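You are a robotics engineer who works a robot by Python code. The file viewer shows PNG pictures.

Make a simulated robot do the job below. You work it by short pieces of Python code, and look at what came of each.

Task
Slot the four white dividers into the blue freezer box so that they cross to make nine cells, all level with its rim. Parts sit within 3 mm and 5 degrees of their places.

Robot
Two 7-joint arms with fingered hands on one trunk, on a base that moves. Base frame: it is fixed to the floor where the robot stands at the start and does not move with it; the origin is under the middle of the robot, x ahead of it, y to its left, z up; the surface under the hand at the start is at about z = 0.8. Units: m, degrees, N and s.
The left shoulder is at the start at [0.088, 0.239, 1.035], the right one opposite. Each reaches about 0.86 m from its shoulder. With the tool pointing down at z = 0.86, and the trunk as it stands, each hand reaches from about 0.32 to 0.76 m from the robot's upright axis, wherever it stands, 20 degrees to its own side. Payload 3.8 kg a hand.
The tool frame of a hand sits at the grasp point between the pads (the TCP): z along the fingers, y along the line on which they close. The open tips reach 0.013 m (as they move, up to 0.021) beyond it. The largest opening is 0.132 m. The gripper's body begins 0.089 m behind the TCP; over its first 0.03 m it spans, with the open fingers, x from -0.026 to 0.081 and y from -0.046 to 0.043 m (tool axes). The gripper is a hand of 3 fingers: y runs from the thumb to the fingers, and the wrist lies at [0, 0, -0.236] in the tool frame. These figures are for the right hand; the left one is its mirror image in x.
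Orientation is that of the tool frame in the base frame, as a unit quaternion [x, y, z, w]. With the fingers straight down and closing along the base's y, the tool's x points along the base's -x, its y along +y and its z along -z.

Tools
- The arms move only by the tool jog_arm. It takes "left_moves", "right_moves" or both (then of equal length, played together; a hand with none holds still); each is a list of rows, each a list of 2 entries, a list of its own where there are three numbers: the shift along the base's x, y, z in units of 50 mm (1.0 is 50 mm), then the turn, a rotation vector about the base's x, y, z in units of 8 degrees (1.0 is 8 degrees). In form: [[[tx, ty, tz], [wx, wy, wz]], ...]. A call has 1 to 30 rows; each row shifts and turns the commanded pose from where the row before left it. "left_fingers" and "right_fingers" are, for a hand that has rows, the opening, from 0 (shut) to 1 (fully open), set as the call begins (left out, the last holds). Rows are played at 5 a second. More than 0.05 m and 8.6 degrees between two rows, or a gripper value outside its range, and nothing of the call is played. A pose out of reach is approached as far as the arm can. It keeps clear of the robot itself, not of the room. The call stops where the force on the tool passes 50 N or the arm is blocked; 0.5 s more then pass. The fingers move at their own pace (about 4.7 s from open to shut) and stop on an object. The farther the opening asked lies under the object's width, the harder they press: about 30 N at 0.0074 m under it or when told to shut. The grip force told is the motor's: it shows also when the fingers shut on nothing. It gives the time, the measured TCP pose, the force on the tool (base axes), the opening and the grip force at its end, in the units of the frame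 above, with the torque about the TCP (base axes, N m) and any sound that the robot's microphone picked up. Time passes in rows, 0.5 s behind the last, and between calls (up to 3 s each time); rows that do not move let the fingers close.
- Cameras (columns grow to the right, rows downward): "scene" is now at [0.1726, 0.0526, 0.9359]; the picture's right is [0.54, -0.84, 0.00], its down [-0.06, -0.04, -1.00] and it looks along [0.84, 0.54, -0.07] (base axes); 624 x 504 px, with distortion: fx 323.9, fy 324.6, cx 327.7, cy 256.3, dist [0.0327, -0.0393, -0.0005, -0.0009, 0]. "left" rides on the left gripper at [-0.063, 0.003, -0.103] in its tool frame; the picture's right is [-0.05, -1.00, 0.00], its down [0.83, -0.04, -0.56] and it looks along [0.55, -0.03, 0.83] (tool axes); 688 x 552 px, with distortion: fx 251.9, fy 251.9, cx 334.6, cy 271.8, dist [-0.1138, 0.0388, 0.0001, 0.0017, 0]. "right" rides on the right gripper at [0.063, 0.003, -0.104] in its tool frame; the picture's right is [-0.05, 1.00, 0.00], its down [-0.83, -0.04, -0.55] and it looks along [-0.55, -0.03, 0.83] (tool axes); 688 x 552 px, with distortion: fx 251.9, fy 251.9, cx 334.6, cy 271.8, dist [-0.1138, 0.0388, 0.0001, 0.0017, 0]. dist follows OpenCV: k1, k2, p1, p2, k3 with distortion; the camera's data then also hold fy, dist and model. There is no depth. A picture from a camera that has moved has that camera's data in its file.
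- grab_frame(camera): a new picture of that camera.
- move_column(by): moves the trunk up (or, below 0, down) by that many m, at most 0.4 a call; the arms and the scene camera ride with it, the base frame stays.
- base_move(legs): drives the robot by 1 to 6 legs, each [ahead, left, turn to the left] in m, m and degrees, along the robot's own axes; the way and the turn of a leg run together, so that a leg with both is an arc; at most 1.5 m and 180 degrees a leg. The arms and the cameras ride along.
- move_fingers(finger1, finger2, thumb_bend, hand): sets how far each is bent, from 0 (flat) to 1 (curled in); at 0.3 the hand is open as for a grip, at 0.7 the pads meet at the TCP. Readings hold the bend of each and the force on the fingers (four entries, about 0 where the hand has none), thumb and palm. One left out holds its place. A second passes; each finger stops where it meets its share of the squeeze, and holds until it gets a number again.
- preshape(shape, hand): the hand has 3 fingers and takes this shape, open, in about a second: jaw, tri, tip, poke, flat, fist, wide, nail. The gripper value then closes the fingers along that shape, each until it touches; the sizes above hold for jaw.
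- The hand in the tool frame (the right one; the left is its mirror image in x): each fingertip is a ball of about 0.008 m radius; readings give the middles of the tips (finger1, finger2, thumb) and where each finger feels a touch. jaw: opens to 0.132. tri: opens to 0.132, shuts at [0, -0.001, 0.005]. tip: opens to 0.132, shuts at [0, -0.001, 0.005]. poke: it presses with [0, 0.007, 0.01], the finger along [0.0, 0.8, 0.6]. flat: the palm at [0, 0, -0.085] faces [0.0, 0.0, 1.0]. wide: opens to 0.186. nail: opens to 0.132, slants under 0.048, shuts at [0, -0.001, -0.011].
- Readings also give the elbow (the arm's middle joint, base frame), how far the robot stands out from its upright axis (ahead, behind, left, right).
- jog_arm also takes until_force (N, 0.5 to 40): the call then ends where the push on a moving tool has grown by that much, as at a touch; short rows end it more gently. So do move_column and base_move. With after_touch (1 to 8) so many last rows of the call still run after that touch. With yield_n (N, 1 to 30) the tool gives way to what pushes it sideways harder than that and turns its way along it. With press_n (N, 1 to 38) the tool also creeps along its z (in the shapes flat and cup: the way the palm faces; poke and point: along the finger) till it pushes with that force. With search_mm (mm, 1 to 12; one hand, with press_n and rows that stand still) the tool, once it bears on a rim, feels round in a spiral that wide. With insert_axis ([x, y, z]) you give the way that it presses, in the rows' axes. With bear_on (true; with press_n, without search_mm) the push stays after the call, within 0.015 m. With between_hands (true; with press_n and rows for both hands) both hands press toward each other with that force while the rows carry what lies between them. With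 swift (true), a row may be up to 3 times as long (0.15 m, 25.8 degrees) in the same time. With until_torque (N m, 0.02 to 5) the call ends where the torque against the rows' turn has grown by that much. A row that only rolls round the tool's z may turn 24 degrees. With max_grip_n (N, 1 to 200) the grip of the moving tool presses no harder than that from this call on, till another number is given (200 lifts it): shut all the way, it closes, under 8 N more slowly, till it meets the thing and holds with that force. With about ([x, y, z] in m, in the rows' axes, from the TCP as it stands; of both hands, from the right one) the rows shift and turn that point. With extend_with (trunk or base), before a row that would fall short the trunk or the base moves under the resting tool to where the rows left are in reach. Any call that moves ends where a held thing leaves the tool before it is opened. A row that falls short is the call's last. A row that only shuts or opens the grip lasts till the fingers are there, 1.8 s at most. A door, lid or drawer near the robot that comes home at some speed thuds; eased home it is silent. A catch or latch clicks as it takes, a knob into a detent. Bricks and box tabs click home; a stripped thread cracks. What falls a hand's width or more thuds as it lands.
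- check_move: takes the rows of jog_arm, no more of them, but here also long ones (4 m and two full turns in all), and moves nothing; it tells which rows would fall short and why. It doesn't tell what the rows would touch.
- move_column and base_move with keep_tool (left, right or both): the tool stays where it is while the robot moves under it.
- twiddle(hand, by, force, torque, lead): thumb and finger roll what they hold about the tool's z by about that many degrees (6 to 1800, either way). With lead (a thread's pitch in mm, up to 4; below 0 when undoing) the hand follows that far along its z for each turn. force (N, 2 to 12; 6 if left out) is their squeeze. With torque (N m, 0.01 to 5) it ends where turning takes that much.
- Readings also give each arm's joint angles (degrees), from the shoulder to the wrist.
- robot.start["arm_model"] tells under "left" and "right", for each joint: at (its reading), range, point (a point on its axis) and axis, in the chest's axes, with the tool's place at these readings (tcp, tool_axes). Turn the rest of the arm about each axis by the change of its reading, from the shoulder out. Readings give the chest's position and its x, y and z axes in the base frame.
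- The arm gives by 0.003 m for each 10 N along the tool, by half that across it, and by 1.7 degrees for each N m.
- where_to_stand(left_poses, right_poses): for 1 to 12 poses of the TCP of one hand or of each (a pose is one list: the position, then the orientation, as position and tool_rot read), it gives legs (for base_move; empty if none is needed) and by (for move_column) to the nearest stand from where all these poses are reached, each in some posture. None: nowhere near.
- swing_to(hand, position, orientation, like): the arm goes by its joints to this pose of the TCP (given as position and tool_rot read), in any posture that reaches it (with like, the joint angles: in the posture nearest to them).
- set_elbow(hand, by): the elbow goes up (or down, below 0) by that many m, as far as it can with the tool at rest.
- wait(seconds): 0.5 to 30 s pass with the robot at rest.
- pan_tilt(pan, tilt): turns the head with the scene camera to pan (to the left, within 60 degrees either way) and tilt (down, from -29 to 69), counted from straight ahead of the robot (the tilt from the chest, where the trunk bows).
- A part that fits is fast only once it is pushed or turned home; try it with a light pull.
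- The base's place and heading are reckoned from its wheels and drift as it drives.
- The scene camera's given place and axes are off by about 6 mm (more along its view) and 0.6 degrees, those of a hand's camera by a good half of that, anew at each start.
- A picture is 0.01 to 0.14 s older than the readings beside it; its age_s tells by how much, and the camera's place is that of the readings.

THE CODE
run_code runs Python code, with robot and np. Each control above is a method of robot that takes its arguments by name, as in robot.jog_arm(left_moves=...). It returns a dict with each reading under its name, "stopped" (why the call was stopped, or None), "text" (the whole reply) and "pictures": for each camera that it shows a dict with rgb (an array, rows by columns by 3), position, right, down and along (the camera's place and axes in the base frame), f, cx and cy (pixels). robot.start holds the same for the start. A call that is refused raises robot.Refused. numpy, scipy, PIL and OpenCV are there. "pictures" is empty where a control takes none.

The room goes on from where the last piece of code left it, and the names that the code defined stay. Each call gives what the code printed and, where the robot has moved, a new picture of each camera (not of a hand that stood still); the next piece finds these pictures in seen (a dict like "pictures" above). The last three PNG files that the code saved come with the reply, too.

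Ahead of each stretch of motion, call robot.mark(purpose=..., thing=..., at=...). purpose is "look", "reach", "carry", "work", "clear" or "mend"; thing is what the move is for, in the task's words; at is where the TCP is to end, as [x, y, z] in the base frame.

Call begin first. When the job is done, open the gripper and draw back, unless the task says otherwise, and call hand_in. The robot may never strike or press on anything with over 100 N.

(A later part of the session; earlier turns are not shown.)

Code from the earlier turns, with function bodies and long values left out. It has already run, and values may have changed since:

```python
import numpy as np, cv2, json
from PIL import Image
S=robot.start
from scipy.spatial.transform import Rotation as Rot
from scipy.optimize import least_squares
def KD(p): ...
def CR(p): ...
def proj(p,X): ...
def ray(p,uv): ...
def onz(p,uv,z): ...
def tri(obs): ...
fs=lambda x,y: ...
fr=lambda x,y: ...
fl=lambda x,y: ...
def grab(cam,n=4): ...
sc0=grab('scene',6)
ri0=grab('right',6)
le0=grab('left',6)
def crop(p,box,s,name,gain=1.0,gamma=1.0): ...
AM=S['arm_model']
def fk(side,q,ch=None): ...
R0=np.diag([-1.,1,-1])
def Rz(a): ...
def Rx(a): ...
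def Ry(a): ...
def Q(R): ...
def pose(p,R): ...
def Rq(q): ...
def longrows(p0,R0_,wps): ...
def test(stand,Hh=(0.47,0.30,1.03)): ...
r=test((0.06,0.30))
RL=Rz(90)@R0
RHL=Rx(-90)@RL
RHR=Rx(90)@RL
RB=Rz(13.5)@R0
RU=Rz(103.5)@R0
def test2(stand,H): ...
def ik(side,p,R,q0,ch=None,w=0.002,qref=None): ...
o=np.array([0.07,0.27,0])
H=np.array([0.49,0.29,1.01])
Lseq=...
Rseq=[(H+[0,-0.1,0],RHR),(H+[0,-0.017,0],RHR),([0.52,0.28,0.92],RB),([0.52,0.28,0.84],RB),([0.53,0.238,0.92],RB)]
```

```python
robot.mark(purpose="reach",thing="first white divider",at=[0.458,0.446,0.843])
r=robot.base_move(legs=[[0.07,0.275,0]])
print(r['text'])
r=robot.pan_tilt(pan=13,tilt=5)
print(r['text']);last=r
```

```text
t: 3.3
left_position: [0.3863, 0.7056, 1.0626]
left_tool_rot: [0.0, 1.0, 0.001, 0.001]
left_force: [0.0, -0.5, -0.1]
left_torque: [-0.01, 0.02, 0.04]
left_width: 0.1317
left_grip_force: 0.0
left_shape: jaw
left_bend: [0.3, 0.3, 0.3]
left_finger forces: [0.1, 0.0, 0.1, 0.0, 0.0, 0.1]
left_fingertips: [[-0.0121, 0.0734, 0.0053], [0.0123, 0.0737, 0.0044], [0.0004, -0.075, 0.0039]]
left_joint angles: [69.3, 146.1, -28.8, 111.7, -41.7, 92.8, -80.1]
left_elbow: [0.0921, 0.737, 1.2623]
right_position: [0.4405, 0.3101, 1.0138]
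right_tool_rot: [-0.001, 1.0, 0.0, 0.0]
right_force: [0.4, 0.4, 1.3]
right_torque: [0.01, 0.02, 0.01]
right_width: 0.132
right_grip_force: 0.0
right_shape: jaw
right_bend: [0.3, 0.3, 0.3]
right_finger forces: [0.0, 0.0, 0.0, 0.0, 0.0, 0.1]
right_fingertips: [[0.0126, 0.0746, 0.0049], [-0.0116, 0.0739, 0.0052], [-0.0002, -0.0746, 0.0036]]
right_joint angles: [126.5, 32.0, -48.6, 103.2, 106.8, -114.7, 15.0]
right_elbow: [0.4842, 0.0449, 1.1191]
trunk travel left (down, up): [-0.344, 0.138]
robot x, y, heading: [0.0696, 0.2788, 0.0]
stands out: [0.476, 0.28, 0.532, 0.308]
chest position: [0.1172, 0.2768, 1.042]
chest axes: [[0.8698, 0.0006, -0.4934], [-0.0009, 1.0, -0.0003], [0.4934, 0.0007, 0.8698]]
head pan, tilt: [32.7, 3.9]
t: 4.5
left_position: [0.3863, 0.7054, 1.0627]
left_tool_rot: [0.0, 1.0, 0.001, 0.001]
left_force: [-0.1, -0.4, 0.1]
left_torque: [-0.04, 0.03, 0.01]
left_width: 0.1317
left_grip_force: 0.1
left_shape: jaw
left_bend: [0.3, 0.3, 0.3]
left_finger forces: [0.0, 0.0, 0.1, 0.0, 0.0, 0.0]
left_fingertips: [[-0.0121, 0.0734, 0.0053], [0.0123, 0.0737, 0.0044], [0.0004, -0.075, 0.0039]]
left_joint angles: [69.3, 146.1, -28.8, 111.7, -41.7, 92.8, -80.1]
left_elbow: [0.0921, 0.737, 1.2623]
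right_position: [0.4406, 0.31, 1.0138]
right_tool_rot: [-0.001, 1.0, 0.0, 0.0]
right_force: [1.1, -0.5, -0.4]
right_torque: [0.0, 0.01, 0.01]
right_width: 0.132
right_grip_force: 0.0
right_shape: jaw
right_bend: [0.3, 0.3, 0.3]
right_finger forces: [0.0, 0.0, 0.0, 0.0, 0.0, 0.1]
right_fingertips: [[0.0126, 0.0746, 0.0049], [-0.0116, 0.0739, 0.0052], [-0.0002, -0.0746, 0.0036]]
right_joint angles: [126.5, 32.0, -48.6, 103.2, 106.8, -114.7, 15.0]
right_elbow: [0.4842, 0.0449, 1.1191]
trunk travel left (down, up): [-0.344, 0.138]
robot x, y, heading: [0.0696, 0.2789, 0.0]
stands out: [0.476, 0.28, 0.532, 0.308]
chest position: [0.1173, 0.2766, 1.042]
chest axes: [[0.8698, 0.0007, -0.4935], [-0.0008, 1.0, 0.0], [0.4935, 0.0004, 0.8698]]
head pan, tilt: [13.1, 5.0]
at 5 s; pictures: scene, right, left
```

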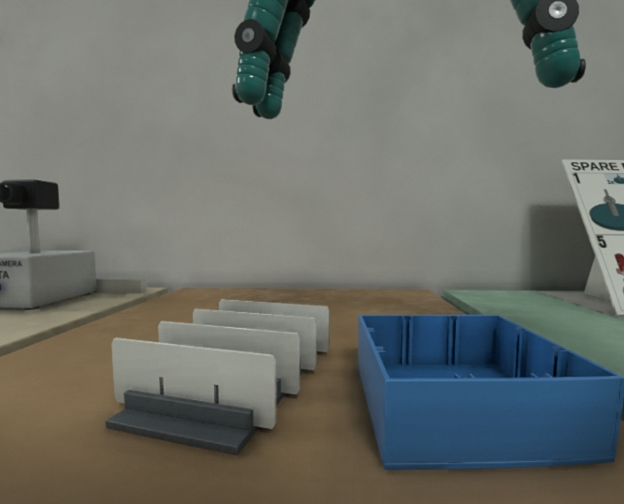

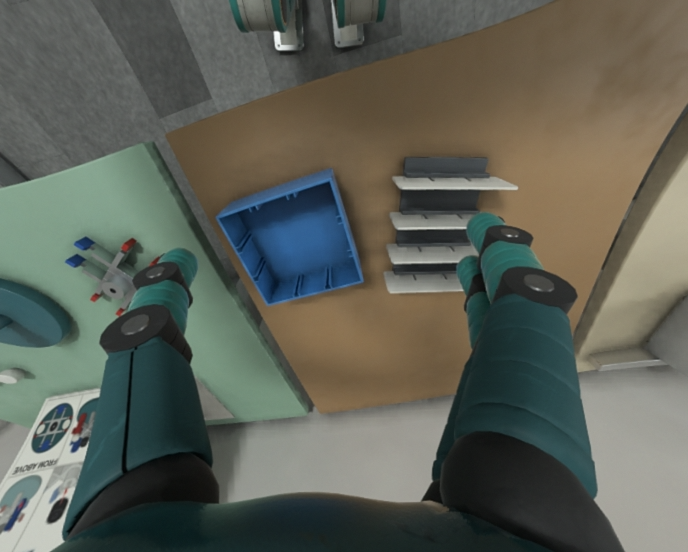

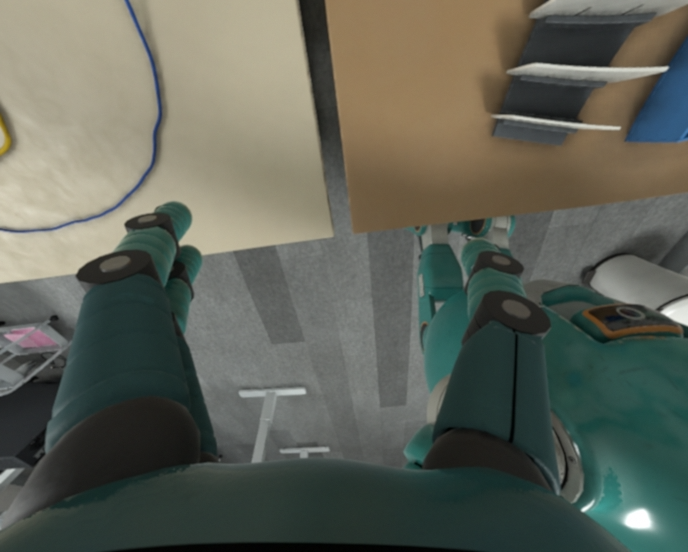

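```python
sc1=grab('scene',6);ri1=grab('right',6);le1=grab('left',6)
for p in (sc1,ri1,le1): print({k:v for k,v in p.items() if k in('position','right','down','along')}); p['st']=last
for p in (sc0,ri0,le0): p['st']=S
crop(sc1,(95,290,345,460),6,'a.png',1.4)
crop(sc1,(350,300,624,480),6,'b.png',1.8)
crop(ri1,(205,160,375,315),8,'c.png',1.4)
```

```text
{'position': array([0.2553, 0.2983, 0.934 ]), 'right': array([ 0.2275, -0.9738,  0.    ]), 'down': array([-0.0857, -0.02  , -0.9961]), 'along': array([ 0.97  ,  0.2267, -0.088 ])}
{'position': array([0.3773, 0.3143, 1.1169]), 'right': array([ 0.0515,  0.9987, -0.0008]), 'down': array([ 0.8309, -0.0425,  0.5548]), 'along': array([ 0.5541, -0.0293, -0.832 ])}
{'position': array([0.45  , 0.7087, 1.1661]), 'right': array([ 0.0538, -0.9985,  0.0003]), 'down': array([-0.8308, -0.0446,  0.5547]), 'along': array([-0.5539, -0.0301, -0.832 ])}
at 5 s; pictures: a.png, b.png, c.png
```

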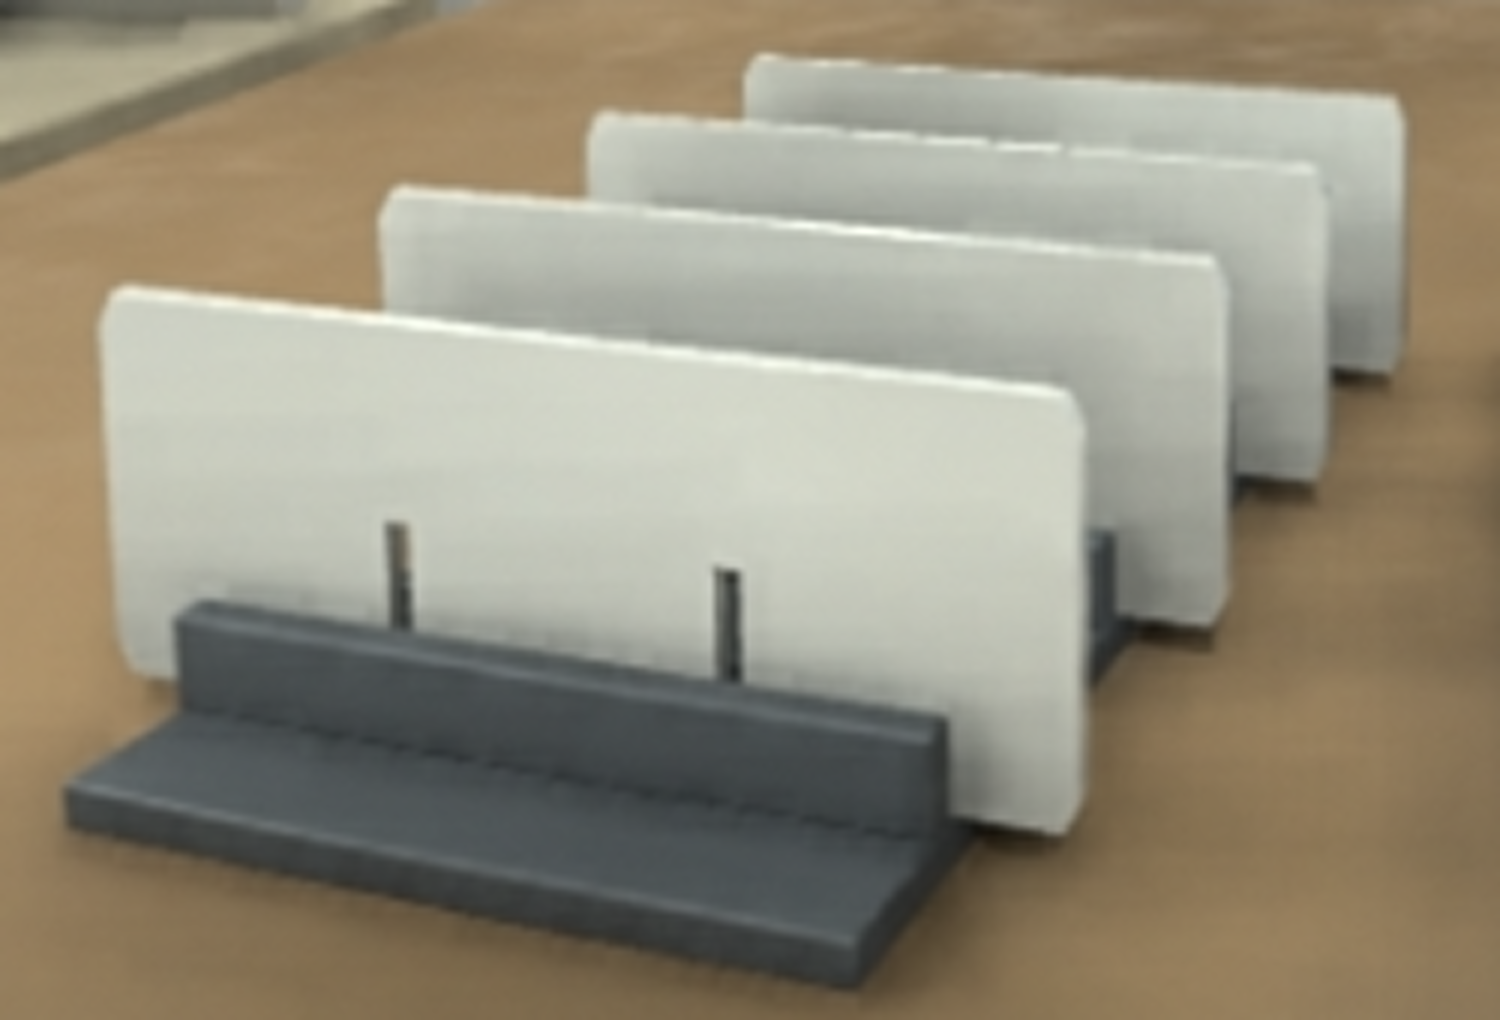

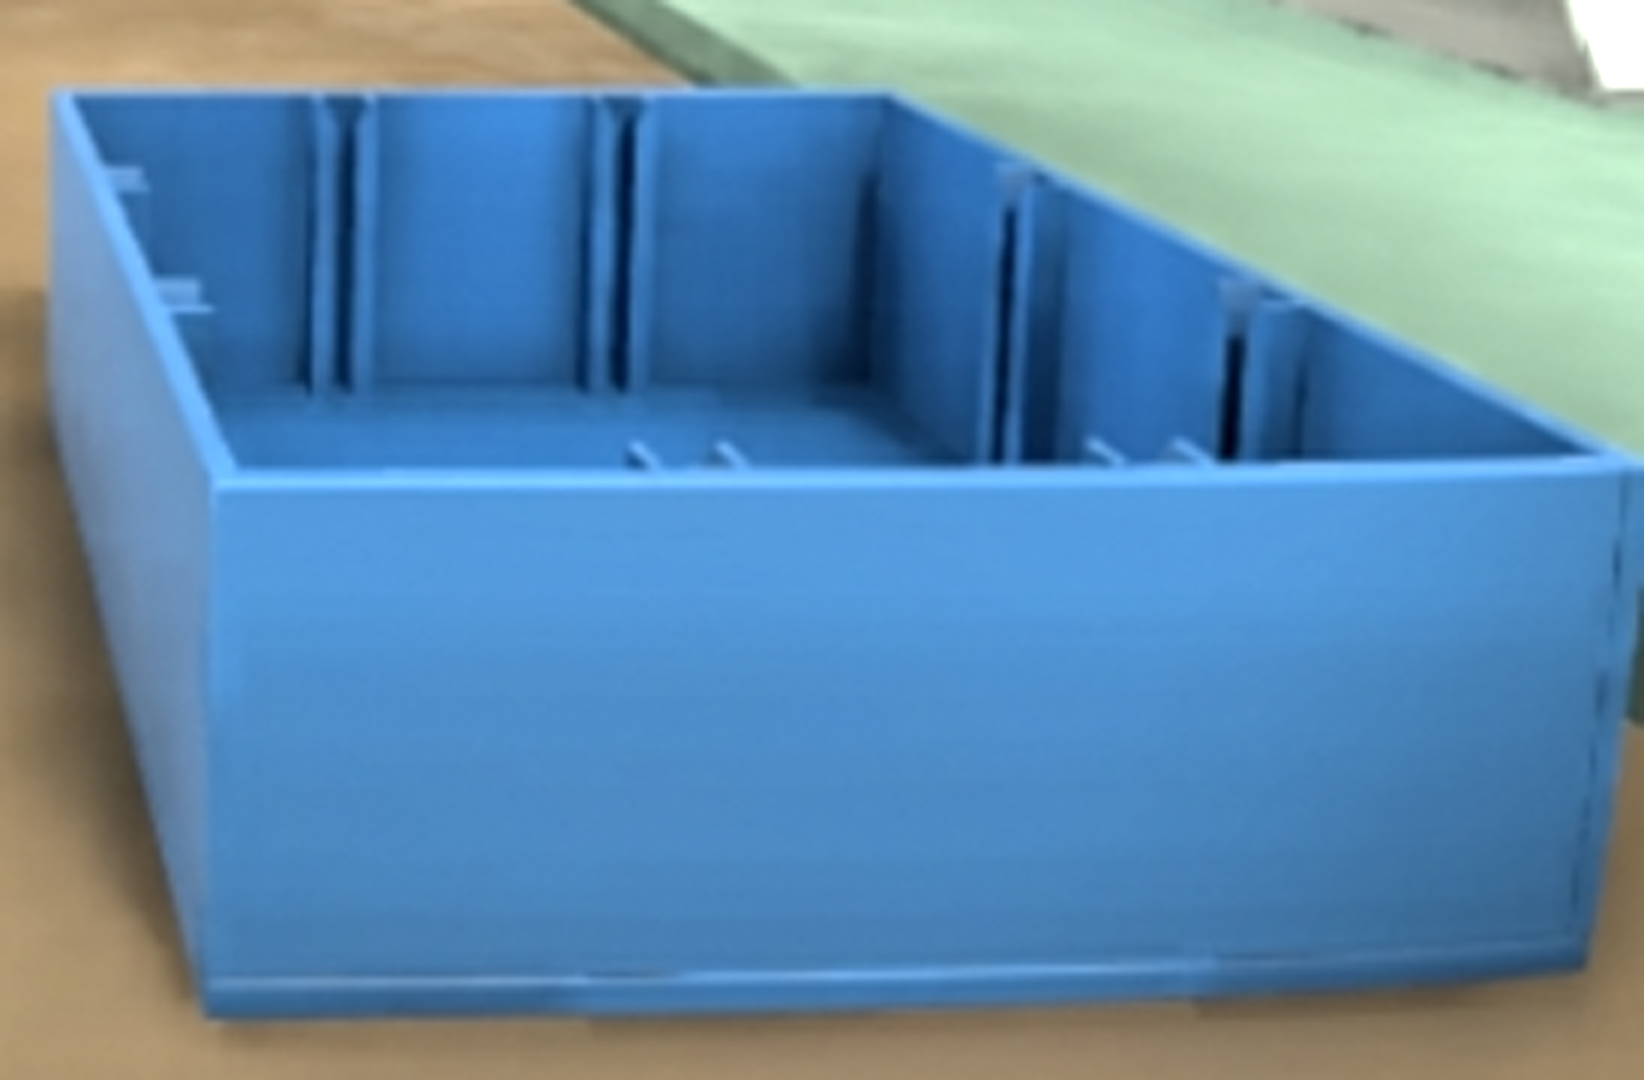

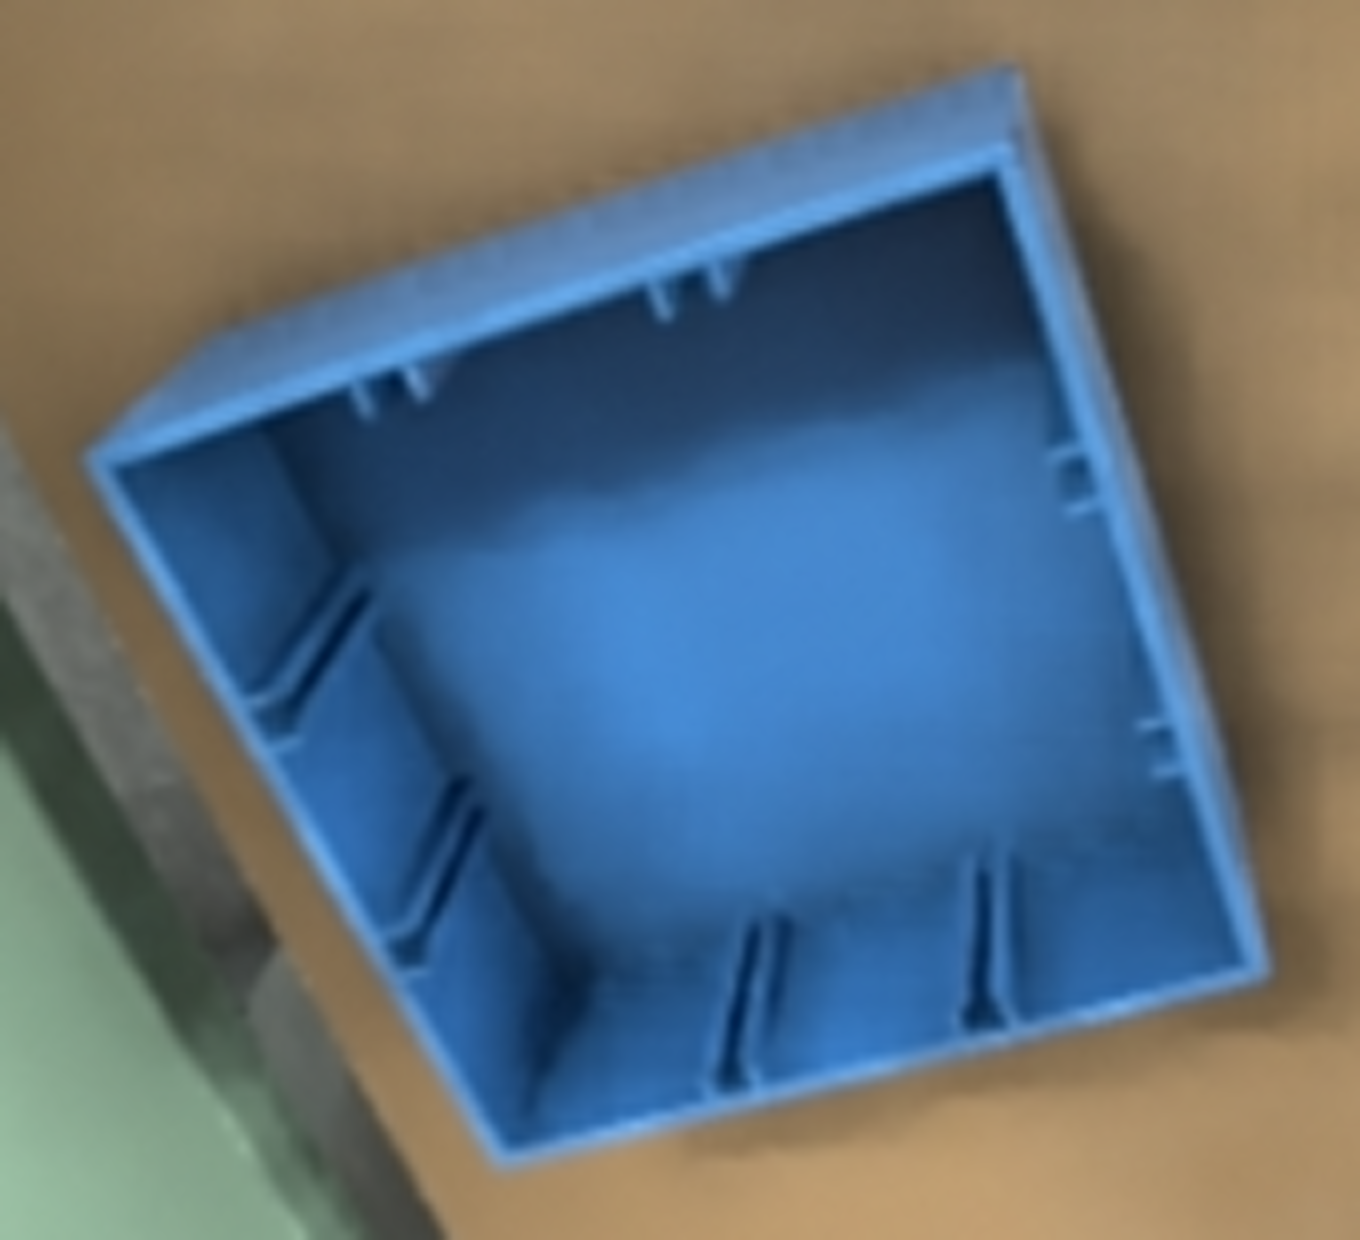

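```python
crop(ri1,(375,150,525,300),9,'a.png',1.2)
crop(le1,(485,0,688,150),7,'b.png',1.2)
crop(sc1,(215,0,605,130),4,'c.png',1.6)
```

```text
at 5 s; pictures: a.png, b.png, c.png
```

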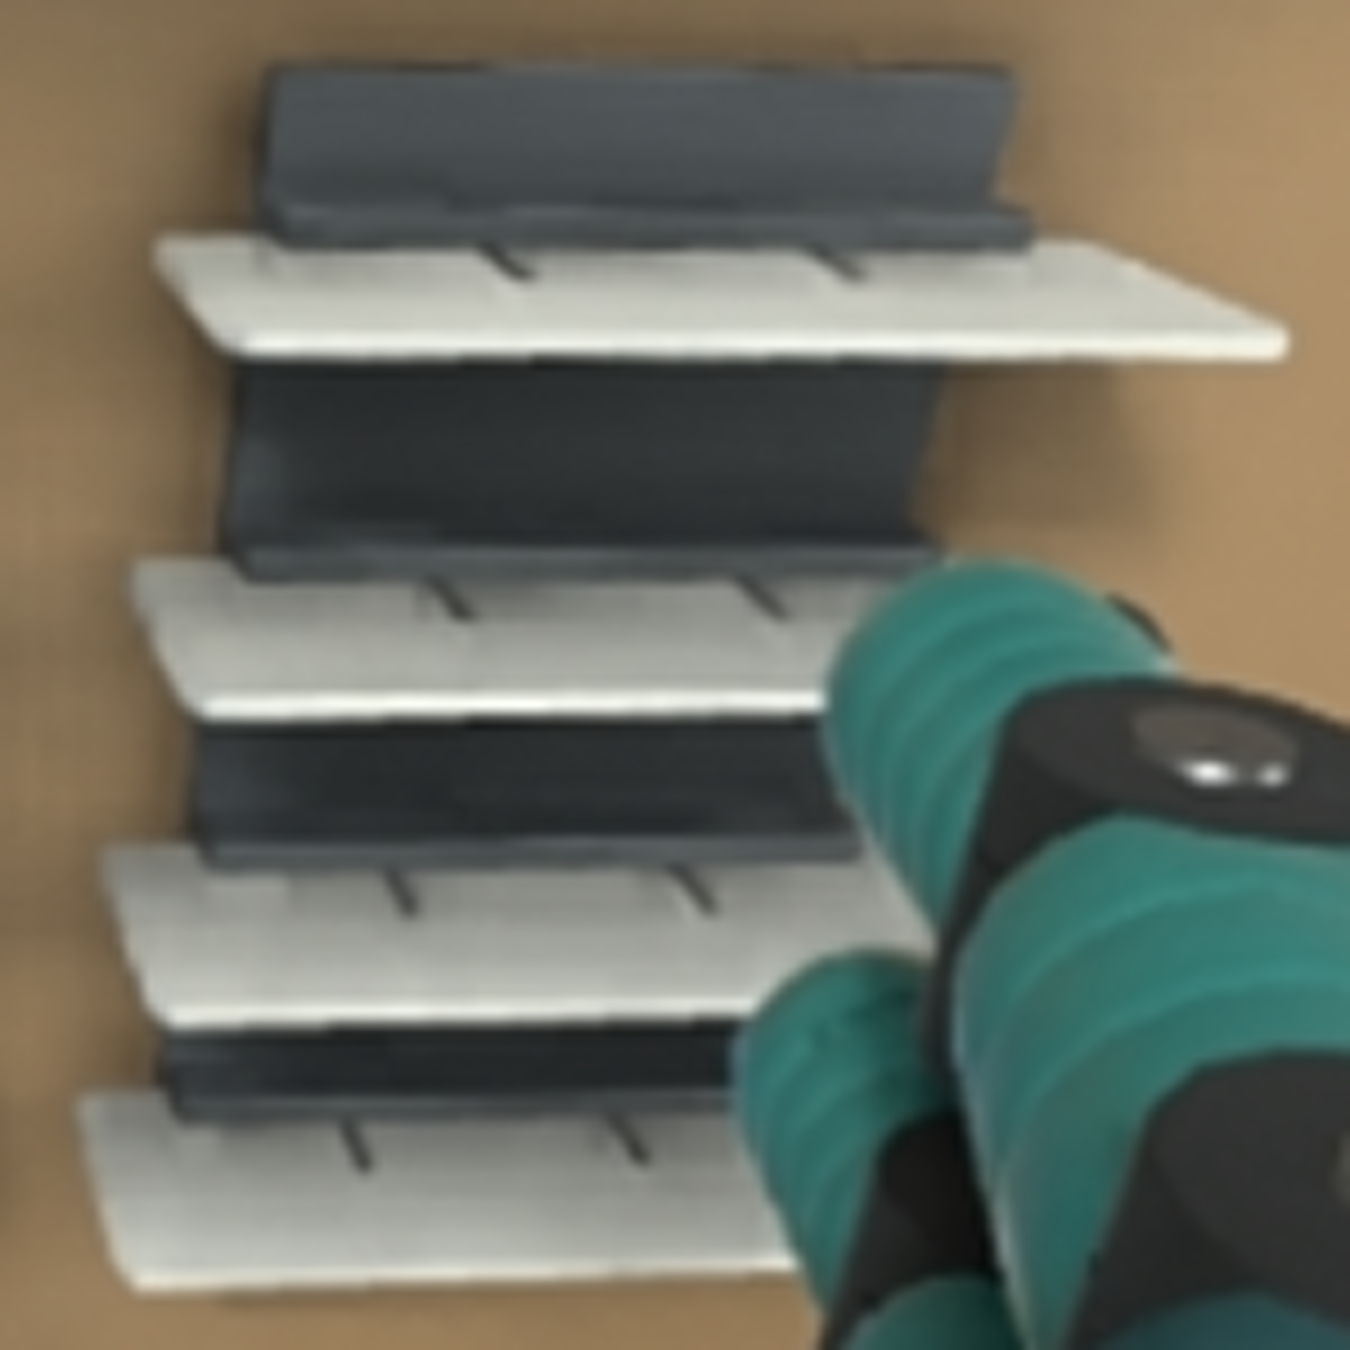

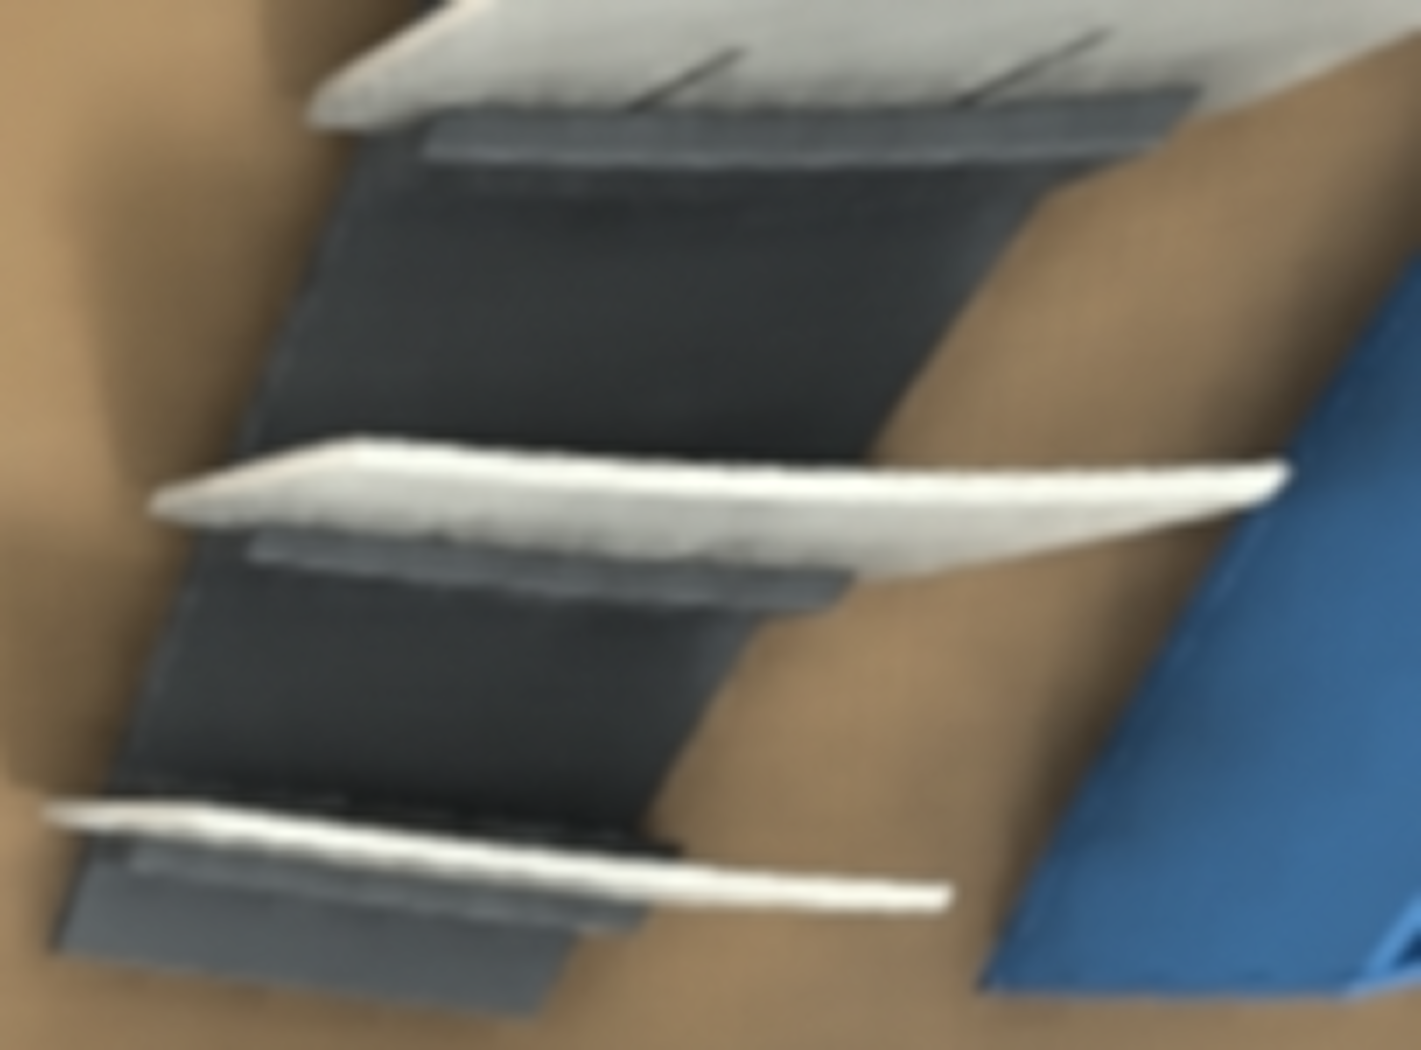

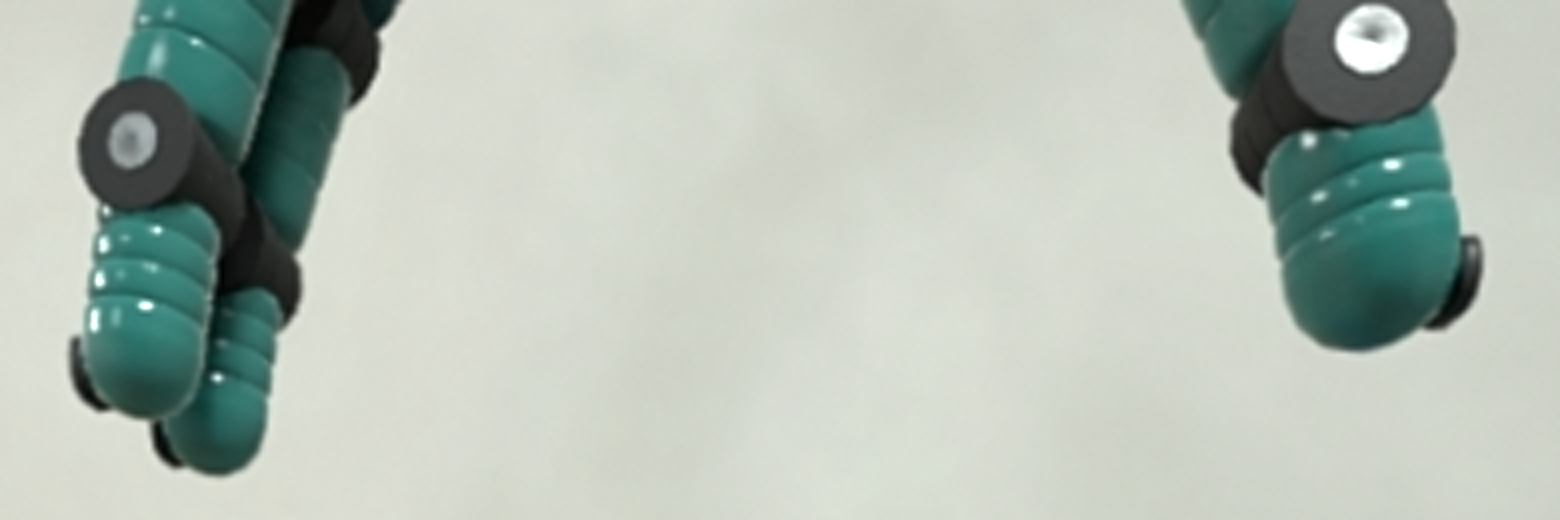

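```python
PAR={};PRI={};BL={}
def par(n,v,s):
    PAR[n]=np.array(v,float).copy();PRI[n]=(np.array(v,float).copy(),np.broadcast_to(np.array(s,float),np.shape(v)).copy())
d2r=np.pi/180
def rv(w): return cv2.Rodrigues(np.asarray(w,float))[0]
par('cam_scene',np.zeros(6),[.005,.005,.008,.6*d2r,.6*d2r,.6*d2r])
for c in('left','right'): par('cam_'+c,np.zeros(6),[.003,.003,.004,.35*d2r,.35*d2r,.35*d2r])
par('odo',np.zeros(3),[.005,.005,.5*d2r])
PIC={}
def addpic(n,p,cam,odo=False):
    p['name']=n;p['cam']=cam;p['odo']=odo;p['R']=CR(p);PIC[n]=p
    par('n_'+n,np.zeros(6),[.0005]*3+[.06*d2r]*3);return p
def cpose(p,V=PAR):
    c=V['cam_'+p['cam']];n=V['n_'+p['name']]
    R=rv(n[3:])@p['R']@rv(c[3:]);t=p['position']+p['R']@c[:3]+n[:3]
    if p['odo']:
        o=V['odo'];Ro=rv([0,0,o[2]]);R=Ro@R;t=Ro@t+[o[0],o[1],0]
    return R,t
def nrm(p,uv):
    K,D=KD(p)
    n=cv2.undistortPointsIter(np.array(uv,float).reshape(-1,1,2),K,D,None,None,(3,100,1e-10)).reshape(-1,2)
    return np.c_[n,np.ones(len(n))]
def pj(p,X):
    R,t=cpose(p);K,D=KD(p);Xc=(np.atleast_2d(X)-t)@R
    return cv2.projectPoints(Xc.reshape(-1,1,3),np.zeros(3),np.zeros(3),K,D)[0].reshape(-1,2)
class Rec(dict):
    def __init__(s): s.used=[]
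    def __getitem__(s,k):
        if k not in s.used: s.used.append(k)
        return PAR[k]
def block(name,f):
    r=Rec();f(r);BL[name]=(f,r.used)
def optt(name,p,fX,uv,sig=.5):
    n=nrm(p,uv)[0]
    def f(V):
        R,t=cpose(p,V);x=(fX(V)-t)@R;return (x[:2]/x[2]-n[:2])*p['f']/sig
    block(p['name']+':'+name,f)
def oedge(name,p,fS,uvs,sig=.35):
    n=nrm(p,uvs);w=1/sig/np.sqrt(max(1,len(n)/3))
    def f(V):
        R,t=cpose(p,V);A,B=fS(V);l=np.cross((A-t)@R,(B-t)@R);l=l/np.hypot(l[0],l[1]);return n@l*p['f']*w
    block(p['name']+':'+name,f)
def solve(free=None,it=6,show=True,thr=2.0):
    names=[k for k in PAR if free is None or k in free];off={};N=0
    for k in names: off[k]=N;N+=len(PAR[k])
    for _ in range(it):
        A=np.zeros((N,N));b=np.zeros(N)
        for k in names:
            i=np.arange(off[k],off[k]+len(PAR[k]));w=1/PRI[k][1]**2;A[i,i]+=w;b[i]-=w*(PAR[k]-PRI[k][0])
        for nm,(f,u) in BL.items():
            u=[k for k in u if k in off]
            if not u: continue
            r=f(PAR);J=[];ix=[]
            for k in u:
                for j in range(len(PAR[k])):
                    PAR[k][j]+=1e-6;J.append((f(PAR)-r)/1e-6);PAR[k][j]-=1e-6;ix.append(off[k]+j)
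            J=np.array(J).T;nr=np.linalg.norm(r);w=min(1,2.5/max(nr,1e-9))
            A[np.ix_(ix,ix)]+=w*J.T@J;b[ix]-=w*J.T@r
        d=np.linalg.solve(A,b)
        for k in names: PAR[k]+=d[off[k]:off[k]+len(PAR[k])]
    C=np.sqrt(np.diag(np.linalg.inv(A)))
    global SD; SD={k:C[off[k]:off[k]+len(PAR[k])] for k in names}
    if show:
        print('bad:',[(nm,round(float(np.linalg.norm(f(PAR))),1)) for nm,(f,u) in BL.items() if any(k in off for k in u) and np.linalg.norm(f(PAR))>thr])
def rep(*ks):
    for k in ks: print(k,PAR[k],'+-',SD.get(k))
# box: x,y,ztable,yaw ; dims: half outer, height, wall, half pitch, flare half, rib depth
par('box',[.526,.259,.795,13.5*d2r],[.05,.05,.05,.2])
par('bd',[.069,.053,.003,.0225,.004,.005],[.01,.01,.002,.003,.002,.003])
def bx(u,v,w,V=PAR,b='box'):
    B=V[b];c,s=np.cos(B[3]),np.sin(B[3]);return np.array([B[0]+c*u-s*v,B[1]+s*u+c*v,B[2]+w])
# divider: local x=normal,y=length,z=up (slots at -z); dims: half len, half height, half thick, slot half pitch, slot half width, slot end z
par('dd',[.065,.025,.0012,.0225,.0016,0.0005],[.005,.003,.0006,.003,.001,.002])
for i,x in enumerate([.458,.504,.55,.596]): par('d%d'%i,[x,.446,.826,0,0,0],[.02,.02,.02,.002,.03,.1])
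def dv(k,l,V=PAR):
    D=V[k];return D[:3]+rv(D[3:])@np.array(l)
for n,p,c in[('sc0',sc0,'scene'),('ri0',ri0,'right'),('le0',le0,'left')]: addpic(n,p,c,True)
for n,p,c in[('sc1',sc1,'scene'),('ri1',ri1,'right'),('le1',le1,'left')]: addpic(n,p,c)
def cf(x0,y0,s): return lambda x,y:np.array([x0+x/s-.5,y0+y/s-.5])
def corner(su,sv,top,b='box'): return lambda V:bx(su*V['bd'][0],sv*V['bd'][0],top*V['bd'][1],V,b)
def slot(k,s): return lambda V:dv(k,[-V['dd'][2],s*V['dd'][3],V['dd'][5]],V)
for p,f,L in[(sc0,cf(260,282,10),[((-1,1,1),58,303),((-1,1,0),63,760),((-1,-1,1),1293,410),((-1,-1,0),1290,928),((1,-1,1),1440,155)]),
  (ri0,fr,[((-1,1,1),714,258),((-1,1,0),572,180),((-1,-1,1),163,395),((-1,-1,0),95,305),((1,-1,1),176,761)]),
  (le0,fl,[((-1,1,1),697,138),((-1,1,0),641,172)]),
  (sc1,cf(350,300,6),[((-1,1,1),214,490),((-1,1,0),206,1021),((1,1,1),52,89),((1,-1,1),893,90),((-1,-1,0),1586,968)]),
  (ri1,cf(205,160,8),[((-1,1,1),1014,140),((-1,1,0),1017,63),((1,1,1),1272,973),((1,-1,1),502,1171),((-1,-1,1),82,455)]),
  (le1,cf(485,0,7),[((-1,1,0),978,992)])]:
    for c,x,y in L: optt('bc%s'%(c,),p,corner(*c),f(x,y),.6)
for p,f,L in[(sc1,cf(95,290,6),[(0,1,396,521),(0,-1,727,567)]),(sc0,cf(160,272,10),[(0,1,306,385),(0,-1,503,431),(1,-1,773,367),(2,-1,1005,316)]),
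  (ri1,cf(375,150,9),[(0,-1,527,280),(0,1,857,281),(1,-1,465,620),(1,1,783,620),(2,-1,412,917),(2,1,713,913),(3,-1,366,1171),(3,1,646,1165)]),
  (le1,cf(485,0,7),[(2,1,745,48),(2,-1,1112,30)])]:
    for i,s,x,y in L: optt('slot%d%d'%(i,s),p,slot('d%d'%i,s),f(x,y),.8)
solve();rep('cam_scene','cam_left','cam_right','odo','box','bd','dd','d0','d1','d2','d3')
```

```text
bad: []
cam_scene [-0.0003 -0.0009  0.0088 -0.0003  0.0007 -0.0007] +- [0.0023 0.0028 0.0025 0.0027 0.0047 0.0025]
cam_left [-0.0004  0.0025  0.0016 -0.0002 -0.0006 -0.0007] +- [0.0026 0.0024 0.0029 0.0049 0.004  0.0047]
cam_right [-0.0007  0.0014  0.004   0.0025  0.0051  0.0063] +- [0.0021 0.0022 0.0025 0.004  0.0037 0.0037]
odo [-0.0027 -0.0019  0.0028] +- [0.0016 0.0023 0.0031]
box [0.5232 0.2587 0.7975 0.2449] +- [0.0025 0.0023 0.0033 0.0047]
bd [0.0687 0.0519 0.003  0.0225 0.004  0.005 ] +- [0.0006 0.0005 0.002  0.003  0.002  0.003 ]
dd [0.065  0.025  0.0012 0.0222 0.0016 0.0006] +- [0.005  0.003  0.0006 0.0003 0.001  0.002 ]
d0 [ 0.455   0.4444  0.828  -0.      0.0002 -0.0313] +- [0.0025 0.0021 0.0037 0.002  0.03   0.0175]
d1 [ 0.5007  0.4432  0.8276  0.     -0.0001 -0.036 ] +- [0.0027 0.0023 0.0039 0.002  0.03   0.0283]
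d2 [ 0.5468  0.4423  0.8269  0.     -0.0001 -0.033 ] +- [0.0027 0.0021 0.0036 0.002  0.03   0.0143]
d3 [ 0.5905  0.4397  0.8297  0.     -0.0001 -0.0281] +- [0.007  0.0045 0.0093 0.002  0.03   0.0397]
at 5 s; pictures: none, as the robot has not moved
```

```python
from scipy.ndimage import map_coordinates
def chan(p,mode):
    if mode not in p:
        a=p['flt']
        p[mode]={'L':a@[.299,.587,.114],'B':a[...,2]-a[...,0],'Bl':a[...,2]*1.,'Rd':-a[...,0]*1.,'G':a[...,1]-a[...,0]}[mode]
    return p[mode]
def findedge(p,uv,n,mode,pol,rng=2.0,ming=4):
    s=np.arange(-rng-1.5,rng+1.51,.1);t=np.array([-n[1],n[0]])
    pr=np.mean([map_coordinates(chan(p,mode),(uv+o*t+s[:,None]*n).T[::-1],order=1,mode='nearest') for o in(-1,-.5,0,.5,1)],0)
    g=np.gradient(pr,s);g=np.convolve(g,np.ones(9)/9,'same');g=np.abs(g) if pol==0 else -pol*g   # pol=1: high inside, n outward
    m=np.abs(s)<=rng;i=np.argmax(np.where(m,g,-1e9))
    if g[i]<ming or abs(s[i])>rng-.05: return None
    a=i;b=i
    while a>0 and g[a]>.5*g[i]:a-=1
    while b<len(s)-1 and g[b]>.5*g[i]:b+=1
    w=np.clip(g[a:b+1]-.5*g[i],0,None);return uv+n*(w@s[a:b+1]/w.sum())
MEAS={}
def medge(name,p,fS,inside,mode,pol,span=(.08,.92),rng=2.0,sig=.35,ok=None,ming=4):
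    A,B=fS(PAR);Lp=np.linalg.norm(np.diff(pj(p,[A,B]),axis=0))*(span[1]-span[0])
    ts=np.linspace(*span,int(np.clip(Lp/3,3,25)));out=[];dd=[];tt=[];h,w=p['flt'].shape[:2]
    for t in ts:
        X=A+t*(B-A);u,u2,ui=pj(p,[X,X+.01*(B-A),X+.02*(inside-X)]);d=(u2-u)/np.linalg.norm(u2-u);n=np.array([-d[1],d[0]])
        if n@(ui-u)>0:n=-n
        if not(3<u[0]<w-4 and 3<u[1]<h-4):continue
        e=findedge(p,u,n,mode,pol,rng,ming)
        if e is not None and (ok is None or ok(p,e,n)): out.append(e);dd.append((e-u)@n);tt.append(t)
    BL.pop(p['name']+':'+name,None);MEAS.pop(p['name']+':'+name,None)
    if len(out)<3:return
    out,dd,tt=np.array(out),np.array(dd),np.array(tt)
    from scipy.stats import theilslopes
    sl,ic=theilslopes(dd,tt)[:2];k=np.abs(dd-sl*tt-np.median(dd-sl*tt))<.5
    if k.sum()<3:return
    oedge(name,p,fS,out[k],sig);MEAS[p['name']+':'+name]=out[k]
def col(p,uv): return p['flt'][int(round(np.clip(uv[1],0,p['flt'].shape[0]-1))),int(round(np.clip(uv[0],0,p['flt'].shape[1]-1)))]
def isteal(c): return c[1]>1.35*c[0] and c[1]>.87*c[2]
def iswhite(c): return min(c)>85 and max(c)<1.25*min(c)
def isblue(c): return c[2]>1.35*c[0] and c[2]>1.17*c[1]
okw=lambda p,e,n:iswhite(col(p,e-1.6*n)) and not isteal(col(p,e+2.5*n))
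okb=lambda p,e,n:isblue(col(p,e-1.5*n)) and not isteal(col(p,e+2.5*n)) and not iswhite(col(p,e+2.5*n))
def mdiv(p,k,edges='TBLR',rng=2.0,spans={},fn=None):
    fn=fn or (lambda l,V=PAR:dv(k,l,V))
    o=fn([0,0,0]);Rm=np.array([fn(e)-o for e in np.eye(3)]).T;c=Rm.T@(cpose(p)[1]-o);D=PAR['dd'];fx=np.sign(c[0])
    for e in edges:
        s=1 if e in'TL' else -1
        if e in'TB':
            sx=-fx if s*c[2]>D[1] else fx
            fS=lambda V,s=s,sx=sx:[fn([sx*V['dd'][2],y*V['dd'][0],s*V['dd'][1]],V) for y in(-1,1)];sp=(.05,.95)
        else:
            sx=-fx if s*c[1]>D[0] else fx
            fS=lambda V,s=s,sx=sx:[fn([sx*V['dd'][2],s*V['dd'][0],z*V['dd'][1]],V) for z in(-1,1)];sp=(.14,.86)
        medge(k+e,p,fS,o,'L',1,spans.get(e,sp),rng,ok=okw)
def mbox(p,b='box',rng=2.0):
    o=bx(0,0,.025,b=b);c=rv([0,0,-PAR[b][3]])@(cpose(p)[1]-PAR[b][:3]);a=PAR['bd'][0]
    cs=[(-1,-1),(1,-1),(1,1),(-1,1)];vis=[]
    for i in range(4):
        c0,c1=cs[i],cs[(i+1)%4];m=(np.array(c0)+c1)/2;v=m@c[:2]>a;vis.append(v)
        top=0 if v else 1
        if abs(m@c[:2]-a)>.004:
            medge(b+'o%d'%i,p,lambda V,c0=c0,c1=c1,top=top:[corner(*c0,top,b)(V),corner(*c1,top,b)(V)],o,'B',1,(.05,.95),rng,.5,okb)
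        if m@c[:2]>a-.11:
            fS=lambda V,c0=c0,c1=c1:[bx(*(np.array(cc)*(V['bd'][0]-V['bd'][2])),V['bd'][1],V,b) for cc in(c0,c1)]
            medge(b+'i%d'%i,p,fS,bx(*(m*.2),PAR['bd'][1],b=b),'L',1,(.05,.95),min(rng,2),.35,okb)
    for i in range(4):
        if vis[i]!=vis[i-1]:
            medge(b+'v%d'%i,p,lambda V,c0=cs[i]:[corner(*c0,0,b)(V),corner(*c0,1,b)(V)],o,'B',1,(.15,.85),rng,.5,okb)
def boxlines(b='box'):
    a,h,t,g,fw,rd=PAR['bd'];L=[];cs=[(-1,-1),(1,-1),(1,1),(-1,1)]
    for i in range(4):
        c0,c1=np.array(cs[i]),np.array(cs[(i+1)%4])
        L+=[[bx(*c0*a,h,b=b),bx(*c1*a,h,b=b)],[bx(*c0*(a-t),h,b=b),bx(*c1*(a-t),h,b=b)],[bx(*c0*a,0,b=b),bx(*c1*a,0,b=b)],[bx(*c0*a,0,b=b),bx(*c0*a,h,b=b)]]
        m=(c0+c1)/2;d=(c1-c0)/2
        for s in(-g-fw,-g+fw,g-fw,g+fw): L.append([bx(*(m*(a-t)+d*s),h,b=b),bx(*(m*(a-t-rd)+d*s),h,b=b)])
    return L
def divlines(fn):
    l,h,t,g,sw,sz=PAR['dd'];L=[]
    for x in(-t,t):
        P=[(-l,-h),(-g-sw,-h),(-g-sw,sz),(-g+sw,sz),(-g+sw,-h),(g-sw,-h),(g-sw,sz),(g+sw,sz),(g+sw,-h),(l,-h),(l,h),(-l,h)]
        L+=[[fn([x,*P[i-1]]),fn([x,*P[i]])] for i in range(len(P))]
    return L
def over(p,box,s,name,lines=[],gain=1.3,meas=True,gamma=1.0):
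    a=crop(p,box,s,None,gain,gamma).copy();T=lambda u:((np.array(u)+.5-box[:2])*s*16).round().astype(np.int32)
    for A,B in lines:
        cv2.polylines(a,[T(pj(p,np.linspace(A,B,12)))],False,(255,0,0),1,cv2.LINE_AA,4)
    if meas:
      for k,v in MEAS.items():
        if k.startswith(p['name']+':'):
            for u in v: cv2.circle(a,tuple(map(int,T(u))),32,(255,255,0),-1,cv2.LINE_AA,4)
    Image.fromarray(a).save(name)
# tool states
par('tipr',[.0082,.0092],[.001,.001])
def addtool(n,st,side):
    par('t_'+n,np.zeros(6),[.0005]*3+[.1*d2r]*3);p0=np.array(st[side+'_position']);R_=Rq(st[side+'_tool_rot'])
    def T(l,V=PAR): e=V['t_'+n];return p0+e[:3]+rv(e[3:])@R_@np.array(l)
    T.tips=np.array(st[side+'_fingertips']);T.n=n;return T
def mtip(p,T,i,arc=(-80,80),rng=5,sig=.5):
    fC=lambda V:T(T.tips[i],V);C=fC(PAR);t=cpose(p)[1];d=C-t;D=np.linalg.norm(d);d/=D;r=PAR['tipr'][int(i==2)]
    z=T([0,0,1])-T([0,0,0]);e1=z-(z@d)*d;e1/=np.linalg.norm(e1);e2=np.cross(d,e1);outw=(T([0,1,0])-T([0,0,0]))*(-1 if i==2 else 1);out=[]
    for a in np.radians(np.linspace(*arc,21)):
        e=np.cos(a)*e1+np.sin(a)*e2
        if e@outw>.35: continue
        u,u2=pj(p,[C+r*e,C+1.1*r*e]);n=(u2-u)/np.linalg.norm(u2-u);h,w=p['flt'].shape[:2]
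        if not(3<u[0]<w-4 and 3<u[1]<h-4):continue
        q=findedge(p,u,n,'G',1,rng,2)
        if q is None or not isteal(col(p,q-2.5*n)) or isteal(col(p,q+2.5*n)): continue
        q2=findedge(p,q,n,'L',0,1.2,8);out.append(q if q2 is None else q2)
    nm=p['name']+':tip%s%d'%(T.n,i);BL.pop(nm,None);MEAS.pop(nm,None)
    if len(out)<5:return
    n=nrm(p,out);n/=np.linalg.norm(n,axis=1,keepdims=True);w=1/sig/np.sqrt(len(n)/4)
    def f(V):
        R,t=cpose(p,V);x=(fC(V)-t)@R;D=np.linalg.norm(x);return (np.arccos(n@x/D)-np.arcsin(V['tipr'][int(i==2)]/D))*p['f']*w
    block(nm,f);MEAS[nm]=np.array(out)
TR1=addtool('R1',last,'right');TL1=addtool('L1',last,'left')
for rep_ in range(2):
    for p in(sc0,ri0,le0,sc1,ri1,le1): mbox(p)
    for i in range(4):
        k='d%d'%i
        mdiv(ri1,k,'TLR');mdiv(ri0,k,'TLR')
        mdiv(sc1,k,'TLR' if i in(0,3) else 'LR',spans={'T':(.78,.95)} if i==0 else {'L':(.72,.88)})
    mdiv(sc1,'d0','B',spans={'B':(.03,.1)});mdiv(le0,'d0','TLR');mdiv(le1,'d1','TLR');mdiv(le1,'d0','T');mdiv(le1,'d2','LR');mdiv(sc0,'d0','L')
    for i in range(3): mtip(sc1,TR1,i);mtip(ri1,TR1,i);mtip(le1,TL1,i)
    solve(it=4)
rep('cam_scene','cam_left','cam_right','odo','box','bd','dd','d0','d1','d2','d3','tipr')
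AL=lambda:boxlines()+sum([divlines(lambda l,k=k:dv(k,l)) for k in('d0','d1','d2','d3')],[])
over(sc1,(90,50,624,480),3,'a.png',AL());over(ri1,(140,150,530,320),4,'b.png',AL());over(le1,(140,0,688,290),3,'c.png',AL())
```

```text
bad: [('le0:bc(-1, 1, 1)', 2.3), ('le0:bc(-1, 1, 0)', 2.2), ('ri1:boxo2', 2.2), ('ri1:d1R', 3.0), ('ri1:tipR10', 3.2), ('le1:tipL10', 2.3), ('ri1:tipR11', 2.2), ('le1:tipL11', 5.9)]
bad: [('le0:bc(-1, 1, 1)', 2.3), ('le0:bc(-1, 1, 0)', 2.2), ('ri1:boxo2', 2.2), ('ri1:d1R', 2.1), ('ri1:tipR10', 4.9), ('le1:tipL10', 2.6), ('ri1:tipR11', 2.0), ('le1:tipL11', 6.1), ('ri1:tipR12', 3.4)]
cam_scene [-0.0017 -0.0027  0.0087  0.0015 -0.0041 -0.0025] +- [0.0008 0.0007 0.0007 0.0014 0.002  0.0014]
cam_left [ 0.0015  0.0048  0.0043 -0.0017  0.0035 -0.0043] +- [0.0007 0.0007 0.0007 0.0027 0.0019 0.0017]
cam_right [0.0028 0.0005 0.0033 0.0032 0.0052 0.0015] +- [0.0007 0.0007 0.0007 0.002  0.0017 0.0016]
odo [-0.0006  0.0012  0.0015] +- [0.0008 0.0009 0.0013]
box [0.5208 0.2621 0.8012 0.2496] +- [0.0007 0.0006 0.0007 0.002 ]
bd [0.068  0.0517 0.0028 0.0225 0.004  0.005 ] +- [0.0002 0.0002 0.0001 0.003  0.002  0.003 ]
dd [0.0641 0.0246 0.0015 0.022  0.0016 0.0009] +- [0.0002 0.0017 0.0001 0.0002 0.001  0.0016]
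d0 [ 0.4527  0.446   0.8308  0.0005  0.0038 -0.0269] +- [0.0006 0.0005 0.0018 0.0019 0.0056 0.0021]
d1 [ 0.4979  0.445   0.8305  0.0003 -0.0021 -0.0265] +- [0.0006 0.0005 0.0018 0.0019 0.007  0.0021]
d2 [ 0.5429  0.4438  0.8307  0.0002  0.0067 -0.0267] +- [0.0006 0.0005 0.0018 0.0019 0.0109 0.0025]
d3 [ 0.5881  0.4427  0.8307  0.0006  0.0068 -0.0249] +- [0.0008 0.0007 0.0018 0.0019 0.0168 0.0062]
tipr [0.0073 0.0085] +- [0.0002 0.0002]
at 5 s; pictures: a.png, b.png, c.png
```

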